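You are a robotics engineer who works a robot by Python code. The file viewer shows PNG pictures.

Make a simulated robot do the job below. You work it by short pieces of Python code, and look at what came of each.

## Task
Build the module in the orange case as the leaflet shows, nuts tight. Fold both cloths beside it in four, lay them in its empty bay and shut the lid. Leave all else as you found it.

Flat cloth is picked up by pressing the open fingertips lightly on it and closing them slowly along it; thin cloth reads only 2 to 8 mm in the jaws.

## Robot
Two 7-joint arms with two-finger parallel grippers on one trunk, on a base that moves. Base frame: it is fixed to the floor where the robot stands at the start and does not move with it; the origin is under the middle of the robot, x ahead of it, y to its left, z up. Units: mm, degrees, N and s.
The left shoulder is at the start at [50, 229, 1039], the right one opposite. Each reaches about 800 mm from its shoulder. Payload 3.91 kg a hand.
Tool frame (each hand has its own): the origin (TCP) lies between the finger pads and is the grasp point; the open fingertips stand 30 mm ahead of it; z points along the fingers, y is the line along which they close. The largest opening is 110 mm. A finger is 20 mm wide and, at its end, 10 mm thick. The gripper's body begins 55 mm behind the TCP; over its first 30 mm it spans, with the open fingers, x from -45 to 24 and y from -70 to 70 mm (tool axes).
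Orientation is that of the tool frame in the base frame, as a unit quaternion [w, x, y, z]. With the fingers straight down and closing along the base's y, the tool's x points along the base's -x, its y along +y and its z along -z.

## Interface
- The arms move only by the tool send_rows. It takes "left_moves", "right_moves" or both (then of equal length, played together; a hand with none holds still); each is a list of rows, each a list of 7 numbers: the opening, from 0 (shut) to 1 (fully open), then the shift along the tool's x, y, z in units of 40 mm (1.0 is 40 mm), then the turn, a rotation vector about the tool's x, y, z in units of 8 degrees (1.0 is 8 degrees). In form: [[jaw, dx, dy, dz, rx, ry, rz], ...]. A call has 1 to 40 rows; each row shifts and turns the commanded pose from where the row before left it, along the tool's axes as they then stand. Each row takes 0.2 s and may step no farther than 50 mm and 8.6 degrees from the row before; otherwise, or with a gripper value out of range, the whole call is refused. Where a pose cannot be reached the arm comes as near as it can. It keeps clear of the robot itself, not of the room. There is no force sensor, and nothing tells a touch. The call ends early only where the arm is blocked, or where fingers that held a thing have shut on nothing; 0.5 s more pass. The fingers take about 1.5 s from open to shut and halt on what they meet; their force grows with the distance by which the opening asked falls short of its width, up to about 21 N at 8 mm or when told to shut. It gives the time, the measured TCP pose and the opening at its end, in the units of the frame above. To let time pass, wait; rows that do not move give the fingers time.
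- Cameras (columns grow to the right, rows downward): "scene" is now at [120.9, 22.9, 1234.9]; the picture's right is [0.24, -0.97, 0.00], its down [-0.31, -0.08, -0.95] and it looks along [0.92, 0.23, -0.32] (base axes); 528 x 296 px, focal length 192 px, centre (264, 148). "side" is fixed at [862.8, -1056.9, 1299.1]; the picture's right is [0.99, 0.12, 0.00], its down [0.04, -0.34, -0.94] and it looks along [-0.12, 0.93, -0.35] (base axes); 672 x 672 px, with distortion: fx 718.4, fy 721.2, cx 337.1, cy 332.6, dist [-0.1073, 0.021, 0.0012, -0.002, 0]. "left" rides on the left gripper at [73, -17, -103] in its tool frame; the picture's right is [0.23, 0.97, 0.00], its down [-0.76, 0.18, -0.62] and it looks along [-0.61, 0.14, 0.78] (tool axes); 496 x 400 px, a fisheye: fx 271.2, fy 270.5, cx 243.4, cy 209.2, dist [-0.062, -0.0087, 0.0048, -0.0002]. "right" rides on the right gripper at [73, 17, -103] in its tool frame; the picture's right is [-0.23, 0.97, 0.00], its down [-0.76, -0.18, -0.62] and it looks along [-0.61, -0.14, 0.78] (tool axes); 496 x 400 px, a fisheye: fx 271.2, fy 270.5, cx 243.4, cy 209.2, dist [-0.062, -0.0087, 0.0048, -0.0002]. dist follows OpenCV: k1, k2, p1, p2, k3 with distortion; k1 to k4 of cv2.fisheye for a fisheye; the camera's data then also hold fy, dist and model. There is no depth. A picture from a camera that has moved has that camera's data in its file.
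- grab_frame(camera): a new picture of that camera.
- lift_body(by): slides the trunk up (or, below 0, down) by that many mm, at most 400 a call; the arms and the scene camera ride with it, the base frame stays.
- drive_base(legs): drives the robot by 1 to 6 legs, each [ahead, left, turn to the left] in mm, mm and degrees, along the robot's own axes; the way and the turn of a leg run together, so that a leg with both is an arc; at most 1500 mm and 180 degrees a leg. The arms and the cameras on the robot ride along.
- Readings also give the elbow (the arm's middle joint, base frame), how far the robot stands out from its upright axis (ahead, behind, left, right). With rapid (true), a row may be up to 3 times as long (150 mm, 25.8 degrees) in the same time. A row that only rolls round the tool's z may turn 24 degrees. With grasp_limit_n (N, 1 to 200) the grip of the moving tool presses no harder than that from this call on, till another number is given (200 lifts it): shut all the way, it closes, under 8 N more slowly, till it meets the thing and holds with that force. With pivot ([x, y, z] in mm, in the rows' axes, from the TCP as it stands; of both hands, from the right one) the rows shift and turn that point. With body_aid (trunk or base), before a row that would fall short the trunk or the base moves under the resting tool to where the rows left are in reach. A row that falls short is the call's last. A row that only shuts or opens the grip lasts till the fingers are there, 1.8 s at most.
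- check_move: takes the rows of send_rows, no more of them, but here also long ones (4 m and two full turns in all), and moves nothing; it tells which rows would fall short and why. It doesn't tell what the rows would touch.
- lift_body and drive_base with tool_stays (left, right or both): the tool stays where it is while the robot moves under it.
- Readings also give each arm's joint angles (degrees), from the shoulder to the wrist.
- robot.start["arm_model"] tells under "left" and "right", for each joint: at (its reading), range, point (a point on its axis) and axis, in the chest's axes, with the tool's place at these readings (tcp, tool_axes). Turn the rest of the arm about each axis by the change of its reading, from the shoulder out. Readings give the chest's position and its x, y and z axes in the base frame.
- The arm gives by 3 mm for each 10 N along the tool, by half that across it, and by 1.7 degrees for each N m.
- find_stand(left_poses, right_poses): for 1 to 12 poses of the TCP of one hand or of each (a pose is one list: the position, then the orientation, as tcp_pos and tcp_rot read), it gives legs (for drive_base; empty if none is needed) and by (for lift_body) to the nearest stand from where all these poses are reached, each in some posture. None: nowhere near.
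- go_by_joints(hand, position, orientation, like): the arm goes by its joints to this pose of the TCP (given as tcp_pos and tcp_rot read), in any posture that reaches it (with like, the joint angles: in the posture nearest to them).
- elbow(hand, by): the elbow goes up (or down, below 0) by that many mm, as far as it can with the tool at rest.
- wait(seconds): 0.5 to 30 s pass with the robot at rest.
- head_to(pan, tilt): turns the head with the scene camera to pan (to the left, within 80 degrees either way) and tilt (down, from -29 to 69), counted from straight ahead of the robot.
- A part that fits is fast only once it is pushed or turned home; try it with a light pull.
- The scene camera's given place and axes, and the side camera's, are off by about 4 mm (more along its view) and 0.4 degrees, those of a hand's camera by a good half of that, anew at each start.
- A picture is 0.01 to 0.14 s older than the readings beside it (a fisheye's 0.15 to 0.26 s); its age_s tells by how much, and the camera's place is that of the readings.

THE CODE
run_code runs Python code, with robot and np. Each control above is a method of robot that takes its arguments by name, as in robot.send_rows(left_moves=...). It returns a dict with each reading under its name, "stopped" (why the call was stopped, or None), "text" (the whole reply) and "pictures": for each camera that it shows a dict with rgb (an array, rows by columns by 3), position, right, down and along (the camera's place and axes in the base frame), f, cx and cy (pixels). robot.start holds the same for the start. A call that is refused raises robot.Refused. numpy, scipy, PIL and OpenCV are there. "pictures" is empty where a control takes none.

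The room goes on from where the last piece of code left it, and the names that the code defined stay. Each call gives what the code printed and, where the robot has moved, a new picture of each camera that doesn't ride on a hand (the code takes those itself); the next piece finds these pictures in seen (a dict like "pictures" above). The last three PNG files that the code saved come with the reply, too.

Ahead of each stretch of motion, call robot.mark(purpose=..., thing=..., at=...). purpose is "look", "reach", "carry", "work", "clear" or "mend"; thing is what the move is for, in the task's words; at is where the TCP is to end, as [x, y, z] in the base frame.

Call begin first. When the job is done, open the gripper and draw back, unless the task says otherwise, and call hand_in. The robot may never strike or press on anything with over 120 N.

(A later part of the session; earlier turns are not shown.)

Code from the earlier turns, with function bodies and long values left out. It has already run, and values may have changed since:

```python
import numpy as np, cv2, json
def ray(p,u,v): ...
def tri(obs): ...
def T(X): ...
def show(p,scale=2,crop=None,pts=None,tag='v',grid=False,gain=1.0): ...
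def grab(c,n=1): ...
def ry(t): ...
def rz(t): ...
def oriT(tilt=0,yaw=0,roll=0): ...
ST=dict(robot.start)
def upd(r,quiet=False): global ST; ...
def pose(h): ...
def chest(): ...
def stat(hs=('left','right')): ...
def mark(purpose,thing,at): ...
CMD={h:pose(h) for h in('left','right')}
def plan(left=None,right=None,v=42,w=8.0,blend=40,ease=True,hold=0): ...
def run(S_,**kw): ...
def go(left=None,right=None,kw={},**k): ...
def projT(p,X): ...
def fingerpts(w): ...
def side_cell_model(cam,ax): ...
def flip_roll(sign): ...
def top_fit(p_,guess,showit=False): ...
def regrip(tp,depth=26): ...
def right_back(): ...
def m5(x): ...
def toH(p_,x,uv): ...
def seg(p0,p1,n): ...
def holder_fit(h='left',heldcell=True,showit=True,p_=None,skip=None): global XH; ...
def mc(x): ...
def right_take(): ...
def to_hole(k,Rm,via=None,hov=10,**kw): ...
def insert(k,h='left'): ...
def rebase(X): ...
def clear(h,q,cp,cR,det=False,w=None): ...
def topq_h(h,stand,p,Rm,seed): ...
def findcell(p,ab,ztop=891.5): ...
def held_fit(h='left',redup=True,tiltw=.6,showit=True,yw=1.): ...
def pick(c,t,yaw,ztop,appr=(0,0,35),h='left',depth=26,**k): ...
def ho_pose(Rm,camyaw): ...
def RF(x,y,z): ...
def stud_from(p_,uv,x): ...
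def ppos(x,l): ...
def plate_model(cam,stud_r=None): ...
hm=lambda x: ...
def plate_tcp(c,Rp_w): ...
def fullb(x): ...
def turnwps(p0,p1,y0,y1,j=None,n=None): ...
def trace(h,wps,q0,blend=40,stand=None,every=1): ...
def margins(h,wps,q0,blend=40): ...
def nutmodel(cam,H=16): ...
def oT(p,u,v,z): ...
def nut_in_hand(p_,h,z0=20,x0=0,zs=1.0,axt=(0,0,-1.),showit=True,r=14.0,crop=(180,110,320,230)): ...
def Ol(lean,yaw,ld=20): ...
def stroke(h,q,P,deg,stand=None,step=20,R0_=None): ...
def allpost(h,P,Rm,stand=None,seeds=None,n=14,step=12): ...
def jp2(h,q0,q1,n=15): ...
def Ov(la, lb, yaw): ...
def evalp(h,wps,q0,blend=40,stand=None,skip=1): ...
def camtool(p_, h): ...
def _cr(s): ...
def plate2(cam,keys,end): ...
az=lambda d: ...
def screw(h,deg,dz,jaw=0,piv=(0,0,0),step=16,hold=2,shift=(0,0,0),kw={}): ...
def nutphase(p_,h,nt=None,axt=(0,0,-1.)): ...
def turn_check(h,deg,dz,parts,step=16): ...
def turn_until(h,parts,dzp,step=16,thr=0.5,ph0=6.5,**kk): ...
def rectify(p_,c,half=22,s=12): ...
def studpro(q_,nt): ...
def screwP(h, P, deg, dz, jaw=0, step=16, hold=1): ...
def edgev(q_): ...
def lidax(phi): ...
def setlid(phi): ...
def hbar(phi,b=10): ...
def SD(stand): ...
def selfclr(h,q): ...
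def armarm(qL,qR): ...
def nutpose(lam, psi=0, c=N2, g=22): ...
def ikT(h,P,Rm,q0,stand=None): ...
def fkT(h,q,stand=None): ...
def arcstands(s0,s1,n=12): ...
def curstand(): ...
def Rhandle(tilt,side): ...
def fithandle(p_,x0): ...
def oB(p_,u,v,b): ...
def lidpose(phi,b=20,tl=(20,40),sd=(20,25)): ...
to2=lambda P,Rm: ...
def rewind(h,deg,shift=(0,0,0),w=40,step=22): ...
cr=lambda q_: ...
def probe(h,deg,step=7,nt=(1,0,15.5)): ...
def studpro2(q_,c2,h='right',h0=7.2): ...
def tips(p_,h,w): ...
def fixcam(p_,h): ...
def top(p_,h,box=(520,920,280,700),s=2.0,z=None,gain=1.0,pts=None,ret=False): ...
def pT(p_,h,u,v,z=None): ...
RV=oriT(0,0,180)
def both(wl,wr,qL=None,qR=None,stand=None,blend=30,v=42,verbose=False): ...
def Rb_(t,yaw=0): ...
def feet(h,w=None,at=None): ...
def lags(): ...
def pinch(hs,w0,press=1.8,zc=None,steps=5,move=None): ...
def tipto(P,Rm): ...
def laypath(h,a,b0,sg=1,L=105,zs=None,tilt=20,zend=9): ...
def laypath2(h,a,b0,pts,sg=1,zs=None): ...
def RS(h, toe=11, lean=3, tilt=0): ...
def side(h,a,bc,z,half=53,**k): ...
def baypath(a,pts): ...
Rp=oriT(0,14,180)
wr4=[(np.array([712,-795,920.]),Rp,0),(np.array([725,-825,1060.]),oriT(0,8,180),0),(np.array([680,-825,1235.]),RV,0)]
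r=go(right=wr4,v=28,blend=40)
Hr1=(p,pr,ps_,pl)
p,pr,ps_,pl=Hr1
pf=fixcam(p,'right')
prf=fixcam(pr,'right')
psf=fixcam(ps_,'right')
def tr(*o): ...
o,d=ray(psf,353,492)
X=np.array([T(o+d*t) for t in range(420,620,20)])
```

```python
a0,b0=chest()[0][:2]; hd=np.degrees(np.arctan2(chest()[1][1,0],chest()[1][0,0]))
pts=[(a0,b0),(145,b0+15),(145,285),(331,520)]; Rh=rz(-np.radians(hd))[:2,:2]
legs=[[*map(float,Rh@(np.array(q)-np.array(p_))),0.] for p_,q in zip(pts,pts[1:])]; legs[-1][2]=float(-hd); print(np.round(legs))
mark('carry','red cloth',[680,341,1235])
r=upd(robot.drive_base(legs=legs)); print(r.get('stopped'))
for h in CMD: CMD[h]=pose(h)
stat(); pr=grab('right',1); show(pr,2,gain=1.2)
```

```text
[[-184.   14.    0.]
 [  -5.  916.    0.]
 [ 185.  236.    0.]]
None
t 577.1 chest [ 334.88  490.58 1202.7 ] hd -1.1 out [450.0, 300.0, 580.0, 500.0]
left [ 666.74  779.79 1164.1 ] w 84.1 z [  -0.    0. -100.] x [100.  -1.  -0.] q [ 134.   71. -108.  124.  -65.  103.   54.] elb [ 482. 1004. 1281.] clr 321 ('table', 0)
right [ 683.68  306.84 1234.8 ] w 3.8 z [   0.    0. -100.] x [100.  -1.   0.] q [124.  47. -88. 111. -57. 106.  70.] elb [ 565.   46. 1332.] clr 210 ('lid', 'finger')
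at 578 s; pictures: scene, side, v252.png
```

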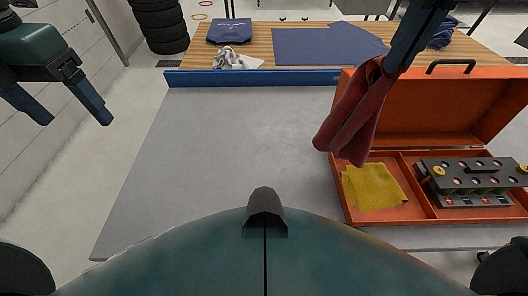

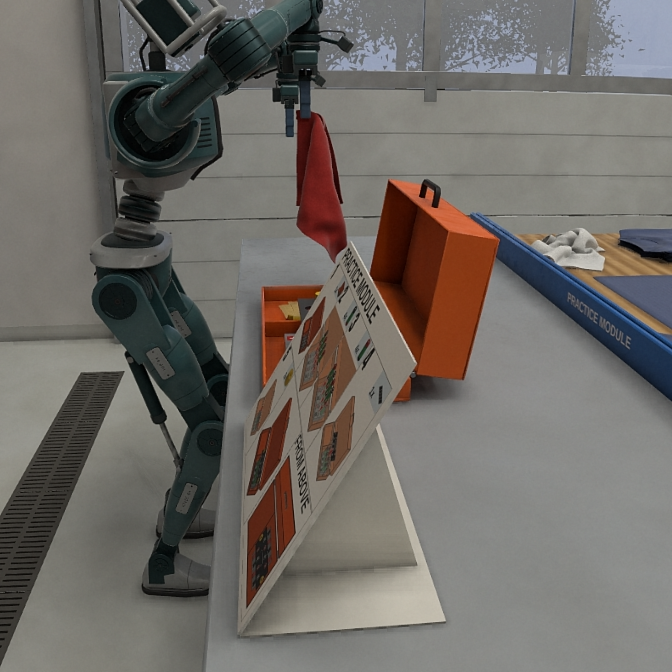

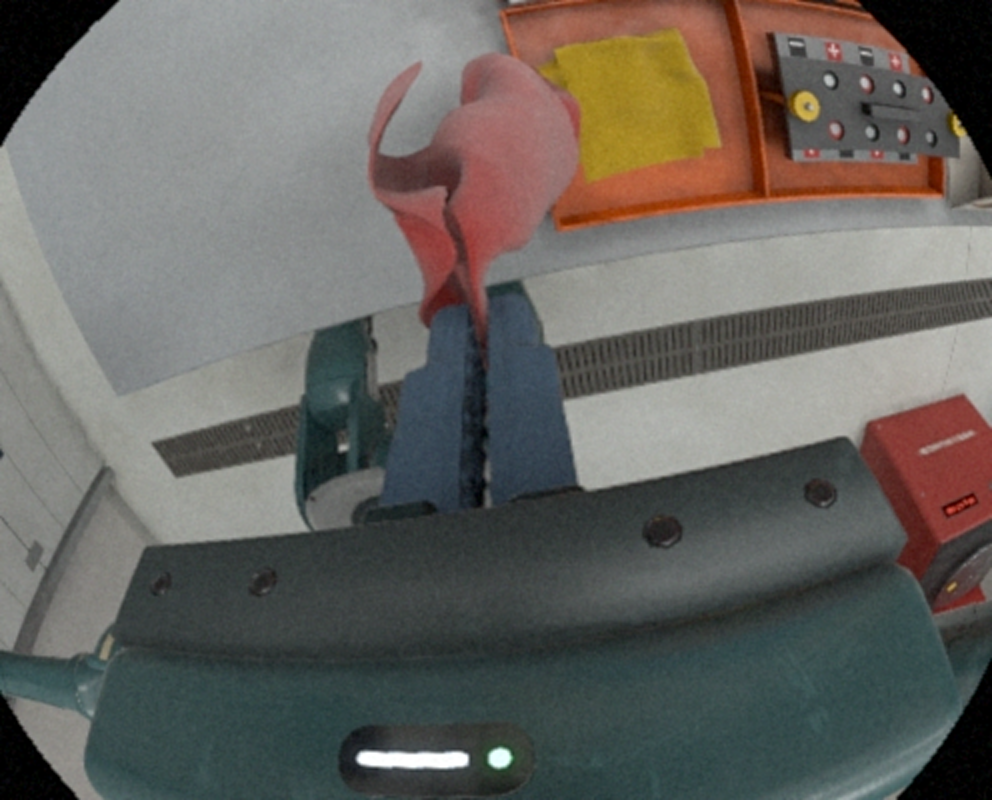

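```python
def Rfe(f,e):
    f=np.array(f,float); f/=np.linalg.norm(f); e=np.array(e,float); e-=f*(e@f); e/=np.linalg.norm(e); return np.c_[e,np.cross(f,e),f]
def RA(h,t=0):  # cameras inward, closing along a; t>0: fingers lean to +a
    return ry(np.radians(-t))@oriT(0,-90 if h=='left' else 90,180)
print(RA('left',18).round(2))
PR=np.array([770,420,1235.]); C1=PR+[-48,83,-285]
f=np.array([0,-.95,-.31]); e=np.array([0,-.31,.95]); Rg=Rfe(f,e)
qL,qR=both([(np.array([700,740,1080.]),Rfe([0,-.5,-.87],[.7,-.6,.35]),70),(C1-100*f+20*e,Rg,56)],[(PR,RA('right'),0)])
qL,qR=both([(C1+10*f+20*e,Rg,56)],None,qL,qR)
qL,qR=both([(np.array([780,600,1060.]),Rfe([0,-.65,-.76],[0,-1,0]),0),(np.array([850,650,1150.]),RA('left'),0)],[(np.array([860,415,1105.]),RA('right'),0)],qL,qR)
def la(h,b,pts): return [(tipto([a,b,z],RA(h,t)),RA(h,t),0) for a,z,t in pts]
qL,qR=both(la('left',650,((800,1040,3),(700,950,9),(610,835,18))),la('right',415,((830,1000,3),(735,925,9),(650,830,18))),qL,qR)
p=grab('scene',4); show(p,7,crop=(300,120,430,230),gain=1.2)
```

```text
[[ 0.   -0.95  0.31]
 [-1.   -0.    0.  ]
 [ 0.   -0.31 -0.95]]
   left [  75.   65. -100.  114.  -21.   35.  -97.] {'e': 0.0, 'lim': 15.0, 'clr': (150, 'table', 30), 'self': 205.0}
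   right [112.  21. -79.  85. -70. 109. -21.] {'e': 0.0, 'lim': 6.0, 'clr': (186, 'lid', 'finger'), 'self': 130.0}
   arms 251 rows 16
   left [  72.   47. -102.  111.  -23.   19.  -95.] {'e': 0.0, 'lim': 30.0, 'clr': (116, 'table', 30), 'self': 180.0}
   right [112.  21. -79.  85. -70. 109. -21.] {'e': 0.0, 'lim': 6.0, 'clr': (204, 'lid', 'finger'), 'self': 130.0}
   arms 228 rows 4
   left [ 136.   21. -139.   82.  -42.   75.  -54.] {'e': 0.0, 'lim': 8.0, 'clr': (132, 'table', 30), 'self': 118.0}
   right [ 99.  17. -88.  74. -83.  98. -34.] {'e': 0.0, 'lim': 6.0, 'clr': (128, 'lid', 30), 'self': 130.0}
   arms 44 rows 11
   left [  97.   29. -145.  142. -147.   66.   41.] {'e': 5.5, 'lim': 2.0, 'clr': (75, 'table', 26), 'self': 53.0}
   right [  75.   26. -113.  128. -137.   82.   20.] {'e': 0.0, 'lim': 16.0, 'clr': (73, 'table', 22), 'self': 67.0}
   arms 40 rows 11
at 580 s; pictures: v253.png
```

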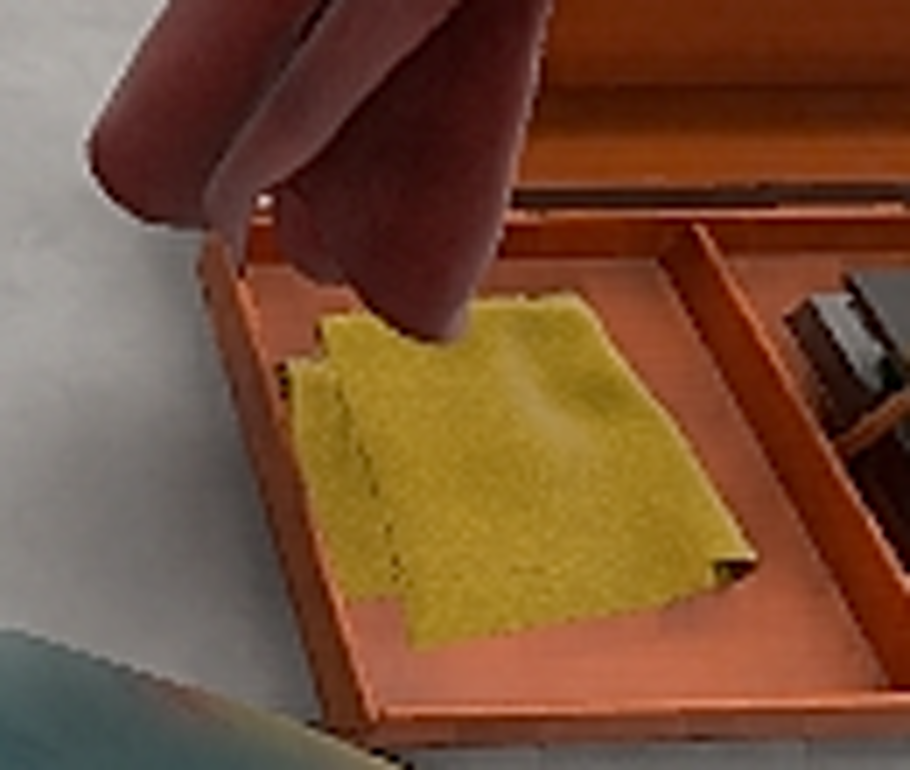

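```python
PR=np.array([770,420,1222.]); C1=PR+[-48,83,-285]
mark('reach','red cloth',C1-95*f+20*e)
r=go(left=[(np.array([700,740,1075.]),Rfe([0,-.5,-.87],[.7,-.6,.35]),70),(C1-95*f+20*e,Rg,56)],right=[(PR,RA('right'),0)],v=34,w=7); print(r.get('stopped'))
upd(robot.wait(seconds=1.0)); stat()
pl=grab('left',4); pr=grab('right',4); p=grab('scene',4); ps_=grab('side',2); Hr2=(p,pr,ps_,pl)
show(pl,2,grid=20,gain=1.3,pts=projT(fixcam(pl,'left'),C1[None]+[11,0,3])); show(pr,4,crop=(150,0,330,190),grid=20,gain=1.2,pts=projT(fixcam(pr,'right'),C1[None]))
show(p,5,crop=(170,20,350,200),grid=20,gain=1.4,pts=projT(fixcam(p,'right'),C1[None]))
```

```text
None
t 584.9 chest [ 334.79  490.61 1202.2 ] hd -1.1 out [490.0, 300.0, 560.0, 390.0]
left [722.53 587.38 985.9 ] w 55.1 z [ -0. -95. -31.] x [ -0. -31.  95.] q [ 70.  63. -97. 112. -22.  34. -98.] elb [ 540.  984. 1147.] clr 136 ('table', 30)
right [ 770.12  419.98 1221.2 ] w 4.0 z [   0.    0. -100.] x [  0. 100.   0.] q [117.  22. -88.  87. -65. 103. -22.] elb [ 642.  159. 1337.] clr 194 ('lid', 'finger')
at 585 s; pictures: scene, side, v254.png, v255.png, v256.png
```

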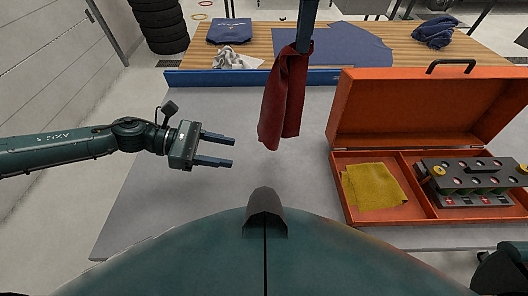

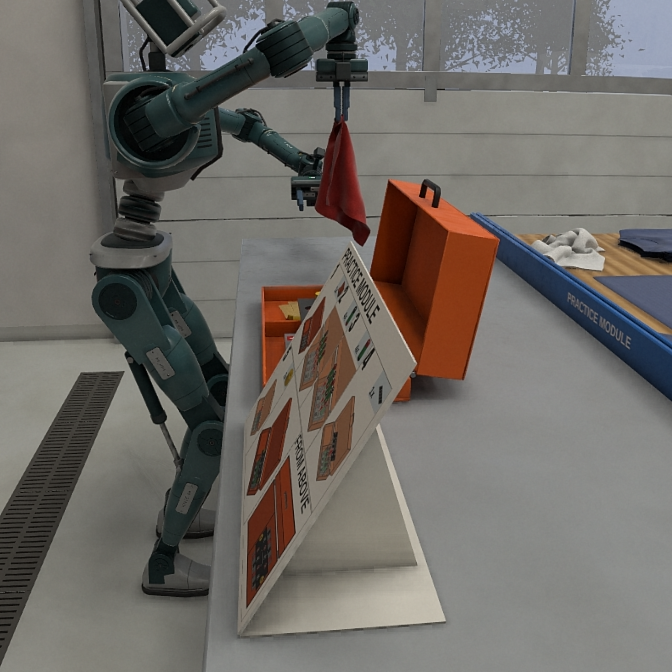

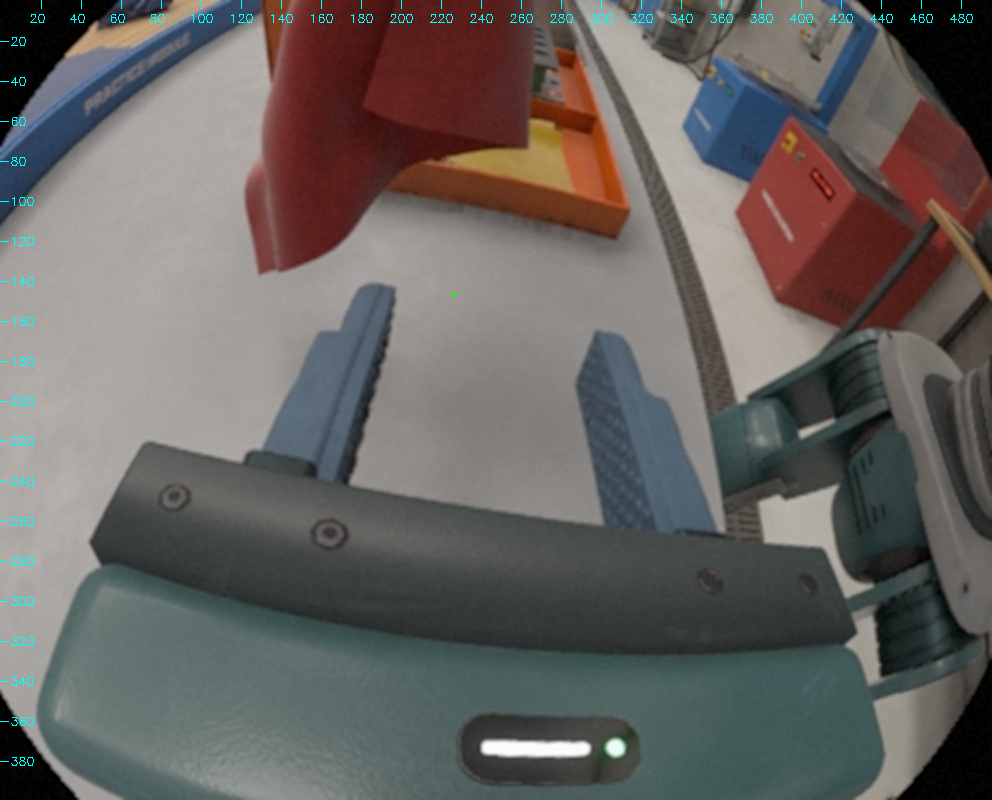

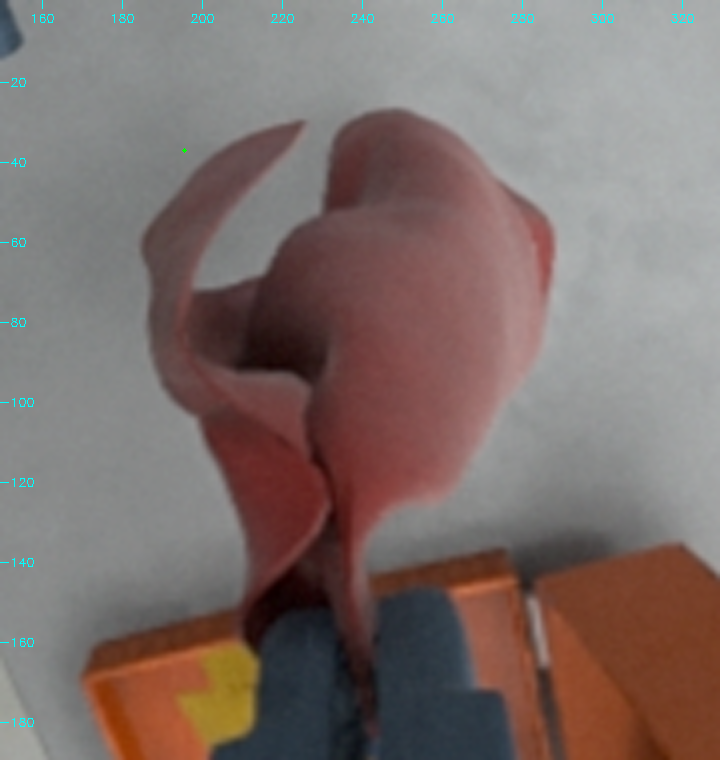

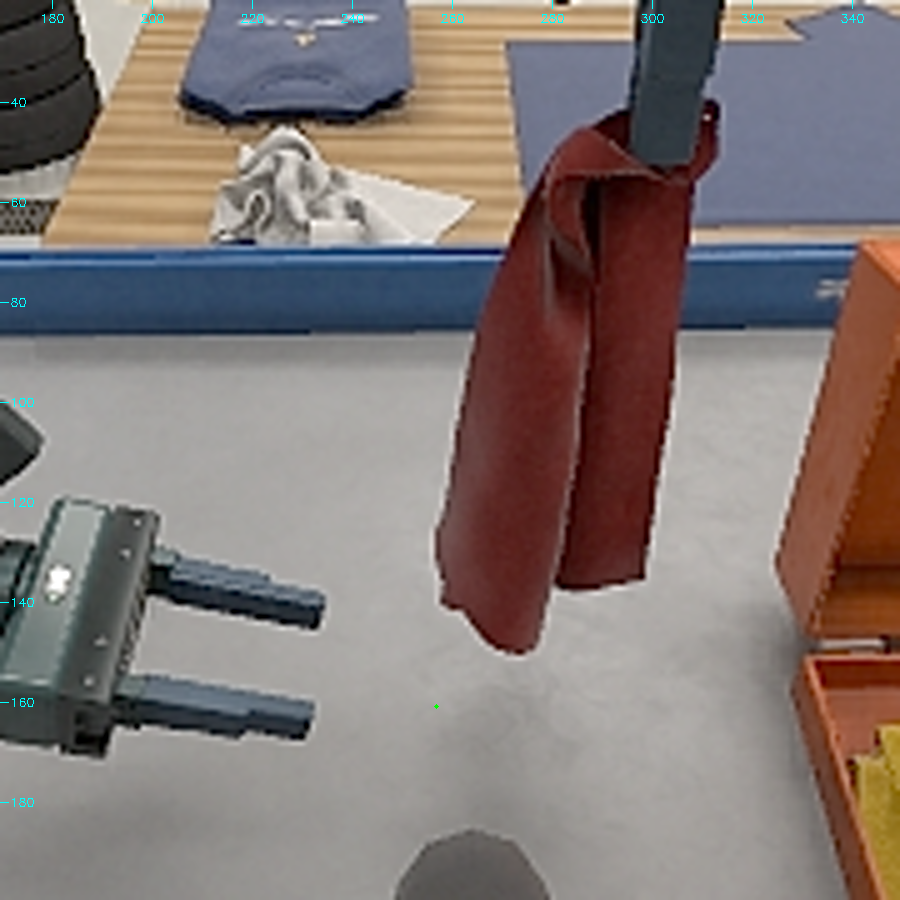

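```python
p,pr,ps_,pl=Hr2; pf=fixcam(p,'right'); prf=fixcam(pr,'right'); plf=fixcam(pl,'left'); psf=fixcam(ps_,'right')
print('C1',tr((plf,181,53),(prf,225.5,29.5)))
print('bend',tr((plf,263,73),(prf,186,60)),tr((plf,263,73),(prf,187,90)))
print('mid',tr((plf,220,65),(prf,203,38)),tr((plf,240,70),(prf,193,49)))
for uv in((181,53),(205,61),(225,66),(245,70),(263,73),(187,25),(193,1)):
    o,d=ray(plf,*uv); X=np.array([T(o+d*t) for t in range(150,330,20)]); print(uv); print(np.c_[X,projT(prf,X),projT(pf,X)].round().astype(int))
show(pl,5,crop=(110,0,290,150),grid=20,gain=1.8)
```

```text
C1 (array([ 772.,  501., 1015.]), [3.4, 3.4])
bend (array([716., 476., 999.]), [2.6, 2.6]) (array([707., 435., 980.]), [7.6, 7.6])
mid (array([ 746.,  498., 1009.]), [4.0, 4.0]) (array([ 731.,  488., 1003.]), [4.9, 4.9])
(181, 53)
[[ 770  526 1026  220    9  246  123]
 [ 774  508 1018  229   23  254  124]
 [ 778  490 1010  236   36  262  125]
 [ 782  472 1001  244   48  269  126]
 [ 786  454  993  250   61  276  127]
 [ 790  436  985  257   72  282  128]
 [ 794  419  977  263   83  289  129]
 [ 798  401  969  268   94  295  130]
 [ 802  383  961  273  104  301  131]]
(205, 61)
[[ 756  525 1022  208   13  246  128]
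 [ 759  507 1014  215   27  254  130]
 [ 761  489 1005  222   40  262  131]
 [ 763  471  997  228   52  269  133]
 [ 765  453  988  234   65  276  135]
 [ 767  435  979  239   76  283  136]
 [ 770  417  971  244   87  290  138]
 [ 772  399  962  249   97  296  139]
 [ 774  381  954  253  107  302  140]]
(225, 66)
[[ 745  525 1021  198   17  246  132]
 [ 746  507 1012  204   30  254  134]
 [ 747  489 1004  210   43  262  136]
 [ 747  471  995  215   56  270  138]
 [ 748  453  986  220   68  277  140]
 [ 749  435  977  225   80  284  142]
 [ 750  417  969  229   90  291  144]
 [ 750  399  960  233  101  297  146]
 [ 751  381  951  237  110  304  148]]
(245, 70)
[[ 734  525 1021  188   20  246  135]
 [ 733  507 1012  193   33  254  138]
 [ 733  489 1003  198   46  262  141]
 [ 732  471  995  202   59  270  143]
 [ 731  453  986  207   71  277  146]
 [ 730  435  977  211   83  285  148]
 [ 730  417  968  215   94  292  151]
 [ 729  399  960  218  104  298  153]
 [ 728  381  951  221  114  305  155]]
(263, 73)
[[ 724  525 1022  180   22  246  138]
 [ 722  507 1013  184   36  254  142]
 [ 720  489 1004  188   49  262  145]
 [ 718  471  996  191   62  270  148]
 [ 716  453  987  195   74  277  150]
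 [ 714  435  979  198   86  285  153]
 [ 712  417  970  202   97  292  156]
 [ 710  400  961  205  108  299  159]
 [ 708  382  953  208  117  306  161]]
(187, 25)
[[ 770  520 1042  221   13  248  118]
 [ 774  501 1036  229   28  257  118]
 [ 778  482 1030  238   42  265  119]
 [ 782  464 1024  246   56  272  119]
 [ 786  445 1018  253   70  280  120]
 [ 790  426 1012  260   84  287  121]
 [ 794  408 1006  266   96  294  121]
 [ 798  389  999  272  108  301  122]
 [ 802  370  993  278  119  308  122]]
(193, 1)
[[ 770  516 1056  220   16  250  113]
 [ 774  496 1052  230   31  258  113]
 [ 778  477 1048  238   47  267  113]
 [ 782  458 1044  247   63  275  113]
 [ 786  439 1040  255   79  283  113]
 [ 790  420 1036  262   93  291  113]
 [ 794  401 1032  269  108  298  113]
 [ 798  381 1028  276  121  306  113]
 [ 802  362 1023  281  134  313  113]]
at 585 s; pictures: v257.png
```

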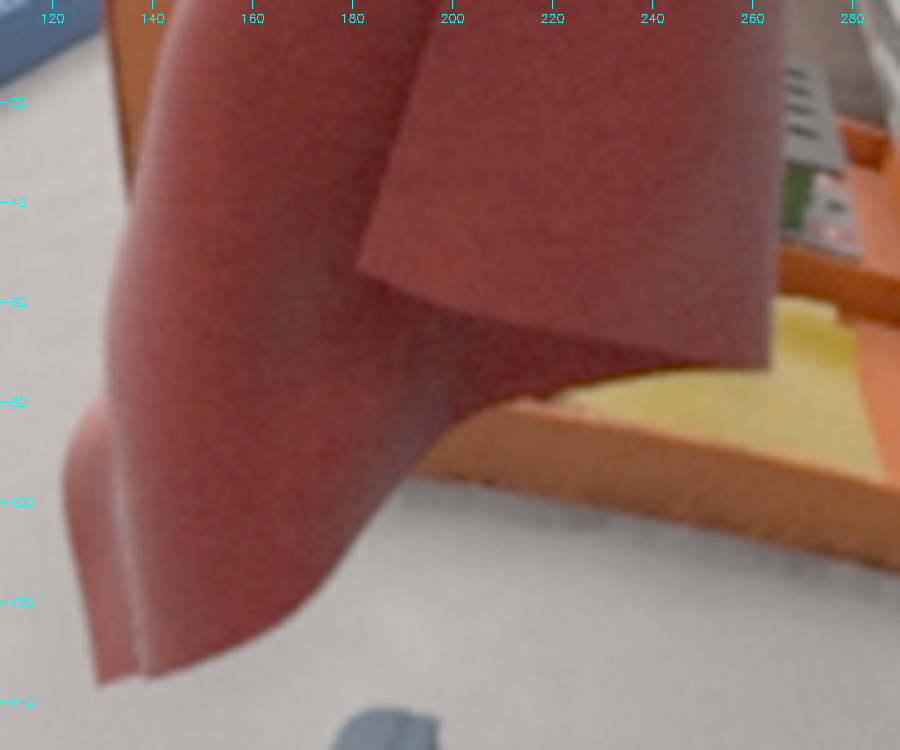

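```python
def rel(P,psi): return PR+rz(np.radians(psi))@(np.array(P,float)-PR)
tube=[oT(prf,u,v,1025) for u,v in((211,85),(214,67),(226,55),(245,52),(270,52),(285,70))]
for psi in(45,):
    print('tube',[rel(t,psi)[:2].round() for t in tube]); print('flap',[rel(t,psi)[:2].round() for t in([772,501,1015],[746,498,1009],[731,488,1003],[716,476,999])])
    az=np.radians(psi+20); f=np.array([-np.cos(az)*.975,-np.sin(az)*.975,-.22]); Rg=Rfe(f,[0,0,1]); e=Rg[:,0]; n=Rg[:,1]
    C1=rel([772,501,1015],psi); Pp=C1-88*f+22*e; print(C1,Pp,n,Pp+30*f+27*n,Pp+30*f-27*n)
    qL,qR=both([(Pp,Rg,44)],[(PR,oriT(0,90+psi,180),0)])
    qL,qR=both([(C1+10*f+22*e,Rg,44)],None,qL,qR)
    qL,qR=both([(np.array([790,585,1090.]),Rfe([0,-.65,-.76],[-.2,-1,0]),0),(np.array([860,645,1150.]),RA('left'),0)],[(np.array([880,410,1105.]),RA('right'),0)],qL,qR)
    qL,qR=both(la('left',645,((800,1050,0),(705,960,4),(612,835,8))),la('right',410,((835,1000,2),(745,930,8),(655,830,14))),qL,qR)
```

```text
tube [array([733., 412.]), array([725., 432.]), array([729., 450.]), array([744., 464.]), array([766., 478.]), array([792., 470.])]
flap [array([714., 479.]), array([698., 458.]), array([694., 441.]), array([692., 421.])]
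[ 714.14  478.69 1015.  ] [ 748.35  552.06 1055.82] [-0.91  0.42 -0.  ] [ 711.52  536.96 1049.22] [ 760.46  514.14 1049.22]
   left [ 78.  47. -93.  93. -18.  65. -96.] {'e': 0.0, 'lim': 33.0, 'clr': (141, 'table', 30), 'self': 181.0}
   right [113.  22. -83.  87. -68. 106. -66.] {'e': 0.0, 'lim': 9.0, 'clr': (195, 'lid', 'finger'), 'self': 130.0}
   arms 169 rows 7
   left [ 76.  38. -95.  99. -21.  50. -94.] {'e': 0.0, 'lim': 45.0, 'clr': (178, 'table', 30), 'self': 167.0}
   right [113.  22. -83.  87. -68. 106. -66.] {'e': 0.0, 'lim': 9.0, 'clr': (200, 'lid', 'finger'), 'self': 131.0}
   arms 135 rows 4
   left [ 126.   26. -123.   79.  -55.   83.  -48.] {'e': 0.0, 'lim': 24.0, 'clr': (187, 'table', 30), 'self': 134.0}
   right [103.  16. -94.  67. -78.  94. -39.] {'e': 0.0, 'lim': 9.0, 'clr': (122, 'lid', 30), 'self': 125.0}
   arms 44 rows 12
   left [ 104.   29. -145.  138. -131.   54.   32.] {'e': 0.0, 'lim': 2.0, 'clr': (90, 'table', 22), 'self': 78.0}
   right [  81.   26. -117.  126. -130.   75.   20.] {'e': 0.0, 'lim': 18.0, 'clr': (78, 'table', 22), 'self': 87.0}
   arms 41 rows 11
at 585 s; pictures: none, as the robot has not moved
```

```python
mark('reach','red cloth',Pp)
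r=go(left=[(Pp,Rg,44)],right=[(PR,oriT(0,135,180),0)],v=20,w=4.5); print(r.get('stopped'))
upd(robot.wait(seconds=1.0))
pl=grab('left',4); pr=grab('right',4); p=grab('scene',4); Hr3=(p,pr,pl)
pf=fixcam(p,'right'); prf=fixcam(pr,'right'); plf=fixcam(pl,'left')
show(pl,3,crop=(90,0,400,260),grid=20,gain=1.6,pts=projT(plf,C1[None])); show(pr,4,crop=(150,0,330,190),grid=20,gain=1.2,pts=projT(prf,C1[None]))
show(p,5,crop=(170,20,350,200),grid=20,gain=1.4,pts=projT(pf,C1[None]))
```

```text
None
at 588 s; pictures: scene, side, v258.png, v259.png, v260.png
```

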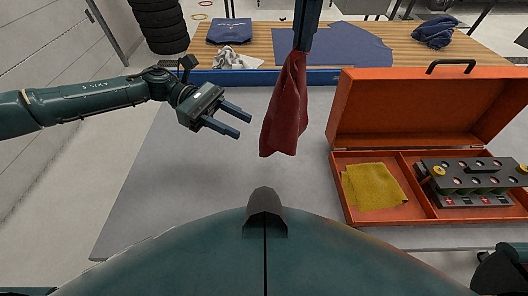

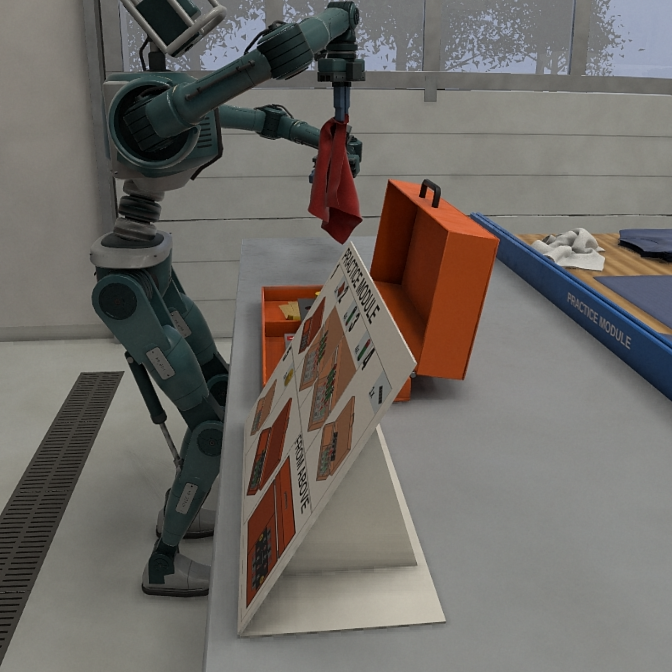

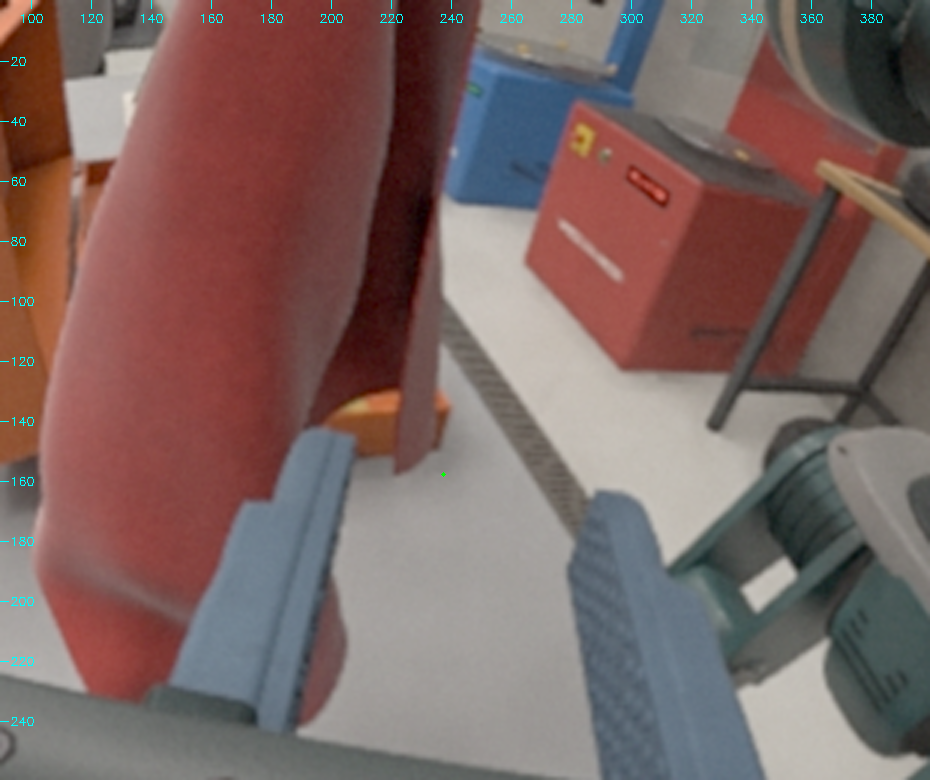

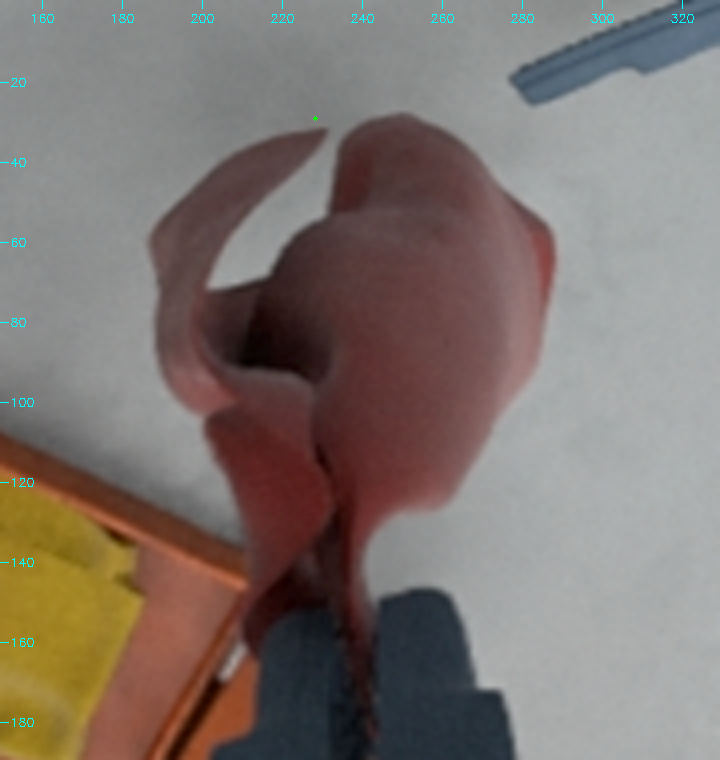

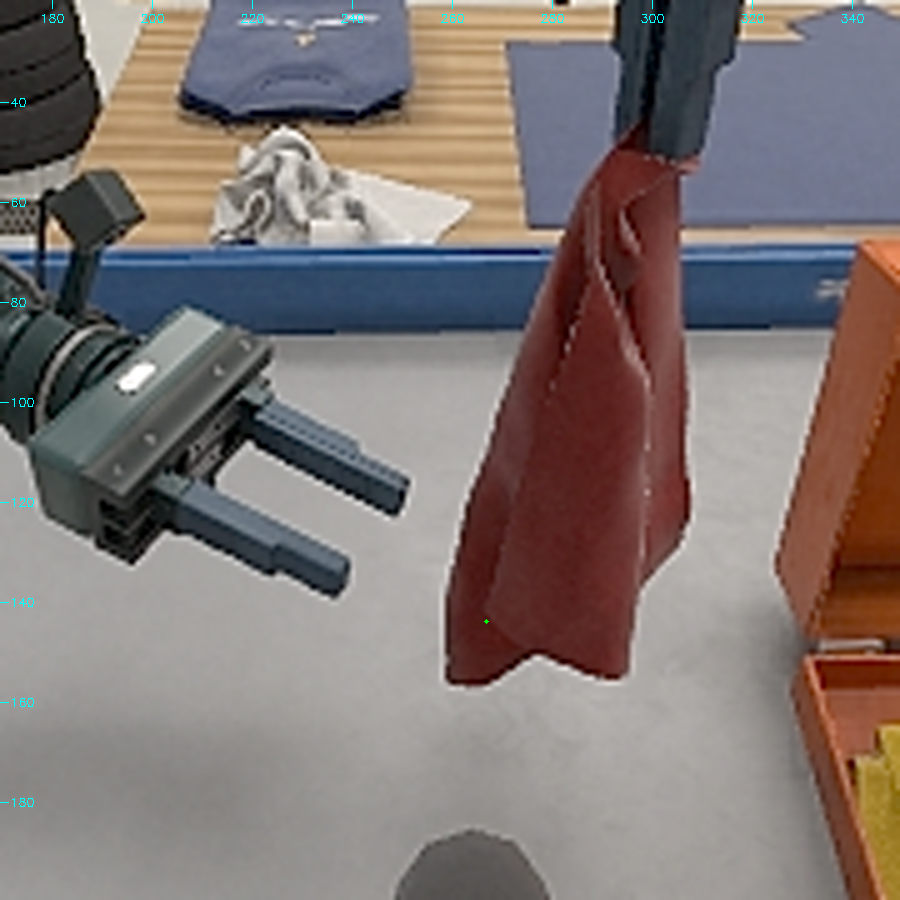

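```python
X,er=tr((plf,221,157.5),(prf,231,31.5),(pf,267,142.5)); print(X,er)
pL,RL=pose('left'); print(tr((plf,221,157.5),(prf,231,31.5)))
def onray(u,v,zt):
    o,d=ray(plf,u,v); o2=T(o); d2=T(o+d)-o2; ot=RL.T@(o2-pL); dt=RL.T@d2; return (ot+dt*(zt-ot[2])/dt[2]).round(1)
zt=(RL.T@(X-pL))[2]; print('C1 tool',RL.T@(X-pL),onray(221,157.5,zt))
print('edge',onray(224,120,zt+5),onray(230,90,zt+12),'bottom',onray(233,150,zt+25),onray(235,138,zt+55))
print('tube',[onray(u,v,zt+k) for u,v,k in((198,128,25),(207,100,30),(170,130,-5),(198,128,45))])
print('tube from above',[(RL.T@(oT(prf,u,v,1030)-pL)).round() for u,v in((213,85),(217,67),(228,55),(245,52),(270,54))])
print('flap from above',[(RL.T@(oT(prf,u,v,z)-pL)).round() for u,v,z in((231,31.5,X[2]),(208,38,X[2]-6),(195,50,X[2]-12),(187,60,X[2]-16))])
```

```text
[ 722.  477. 1012.] [4.9, 3.7, 1.7]
(array([ 722.,  476., 1013.]), [4.3, 4.3])
C1 tool [-25.78  -8.22  87.07] [-24.6 -12.9  87.1]
edge [  4.8 -16.7  92.1] [ 27.4 -17.3  99.1] bottom [-28.2  -3.5 112.1] [-29.5  -2.3 142.1]
tube [array([-13.8, -36.6, 112.1]), array([ 10.9, -33.9, 117.1]), array([ -6.5, -54.4,  82.1]), array([-22.1, -38.4, 132.1])]
tube from above [array([  3., -46., 133.]), array([ -0., -31., 118.]), array([ -4., -26., 101.]), array([ -8., -33.,  85.]), array([-12., -49.,  64.])]
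flap from above [array([-26.,  -4.,  88.]), array([-26.,   4., 114.]), array([-27.,   1., 137.]), array([-27.,  -4., 153.])]
at 588 s; pictures: none, as the robot has not moved
```

```python
c0,R0=CMD['left']; Pg=c0+R0@np.array([-7,-4,99.])
mark('reach','red cloth',Pg)
r=go(left=[(c0+R0@np.array([-7,-5,45.]),R0,44),(Pg,R0,44)],v=18,blend=15); print(r.get('stopped'))
pl=grab('left',2); show(pl,3,crop=(90,0,400,260),gain=1.6)
r=run({'left':[(Pg,R0,0),(Pg,R0,0)]}); print(r.get('stopped'),ST['left_width'],ST['right_width'])
pl=grab('left',2); show(pl,3,crop=(90,0,400,260),gain=1.6)
p=grab('scene',3); show(p,5,crop=(170,20,350,200),gain=1.4)
```

```text
None
None 2.2 4.0
at 595 s; pictures: scene, side, v261.png, v262.png, v263.png
```

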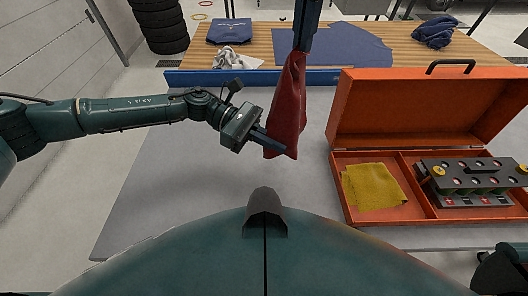

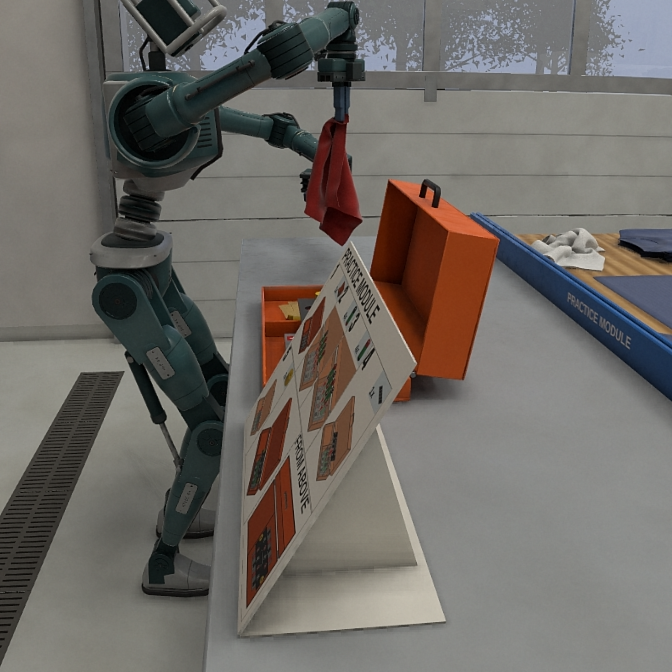

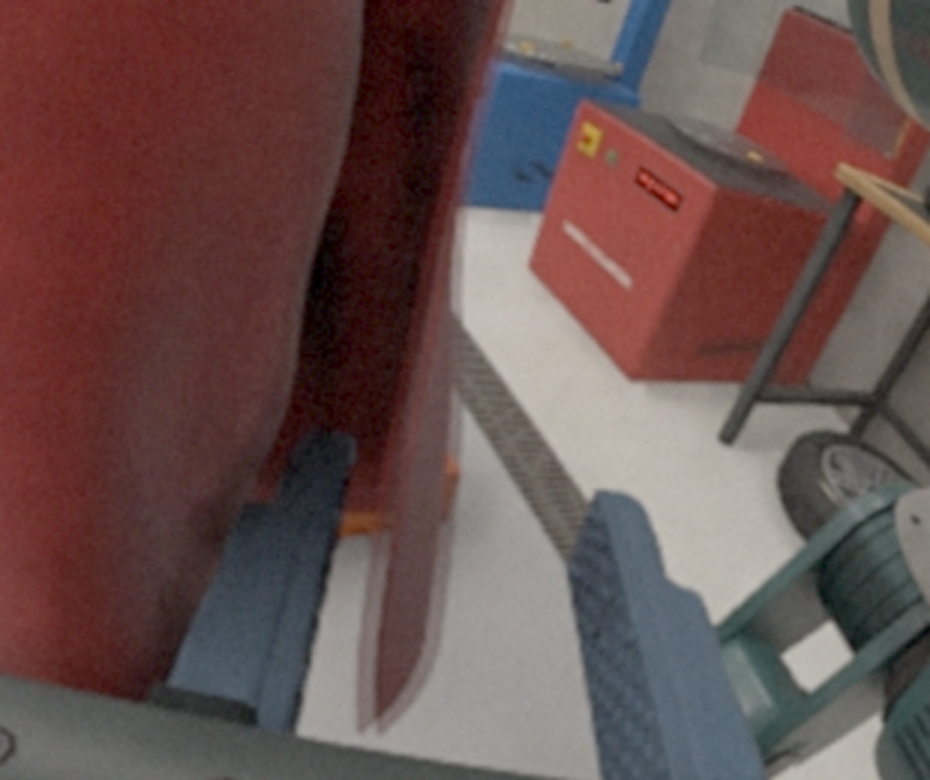

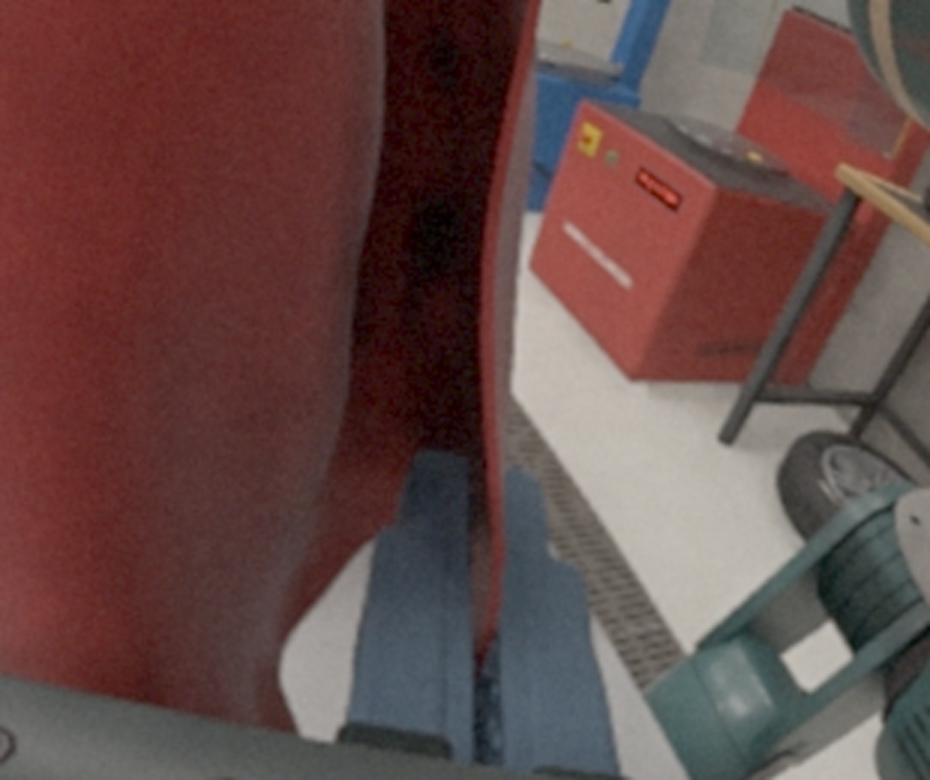

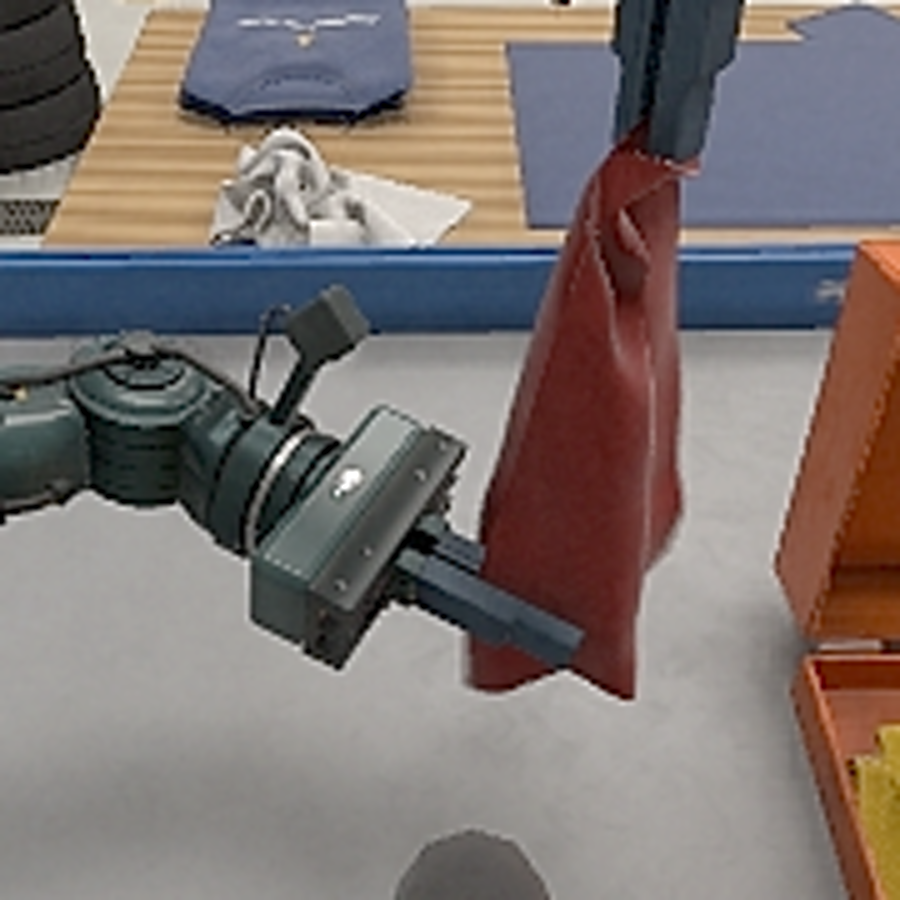

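```python
wl5=[(np.array([770,560,1065.]),Rfe([-.15,-.72,-.68],[-.2,-1,0]),0),(np.array([860,637,1165.]),RA('left'),0)]
wr5=[(np.array([852,412,1122.]),RA('right'),0)]
S_=plan(wl5,wr5,v=24,w=6,blend=40)
print([round(float(np.linalg.norm((l[0]+l[1][:,2]*30)-(r_[0]+r_[1][:,2]*30)))) for l,r_ in zip(S_['left'],S_['right'])])
both(wl5,wr5)
```

```text
[181, 172, 166, 163, 162, 162, 163, 165, 168, 174, 183, 195, 208, 224, 229]
   left [ 128.   24. -125.   77.  -52.   84.  -48.] {'e': 0.0, 'lim': 22.0, 'clr': (180, 'table', 28), 'self': 128.0}
   right [108.  18. -98.  75. -73.  92. -35.] {'e': 0.0, 'lim': 12.0, 'clr': (137, 'lid', 28), 'self': 128.0}
   arms 30 rows 12
at 595 s; pictures: none, as the robot has not moved
```

```python
mark('work','red cloth',wl5[-1][0])
r=run(S_); print(r.get('stopped')); stat()
pl=grab('left',2); pr=grab('right',2); p=grab('scene',3)
show(pl,1.6,gain=1.3); show(pr,1.6,gain=1.3); show(p,5,crop=(170,20,350,200),gain=1.4)
```

```text
right off by [0.22 1.54 0.4 ] 0.6 deg
None
t 598.5 chest [ 334.79  490.61 1203.6 ] hd -1.1 out [580.0, 300.0, 410.0, 380.0]
left [ 860.06  635.77 1165.5 ] w 2.2 z [  -0.    0. -100.] x [   0. -100.   -0.] q [ 128.   23. -124.   77.  -53.   84.  -48.] elb [ 626.  822. 1374.] clr 321 ('lid', 38)
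right [ 852.22  413.54 1122.4 ] w 4.0 z [  -0.    1. -100.] x [  0. 100.   1.] q [108.  19. -98.  76. -72.  92. -35.] elb [ 665.  177. 1295.] clr 136 ('lid', 28)
at 600 s; pictures: scene, side, v264.png, v265.png, v266.png
```

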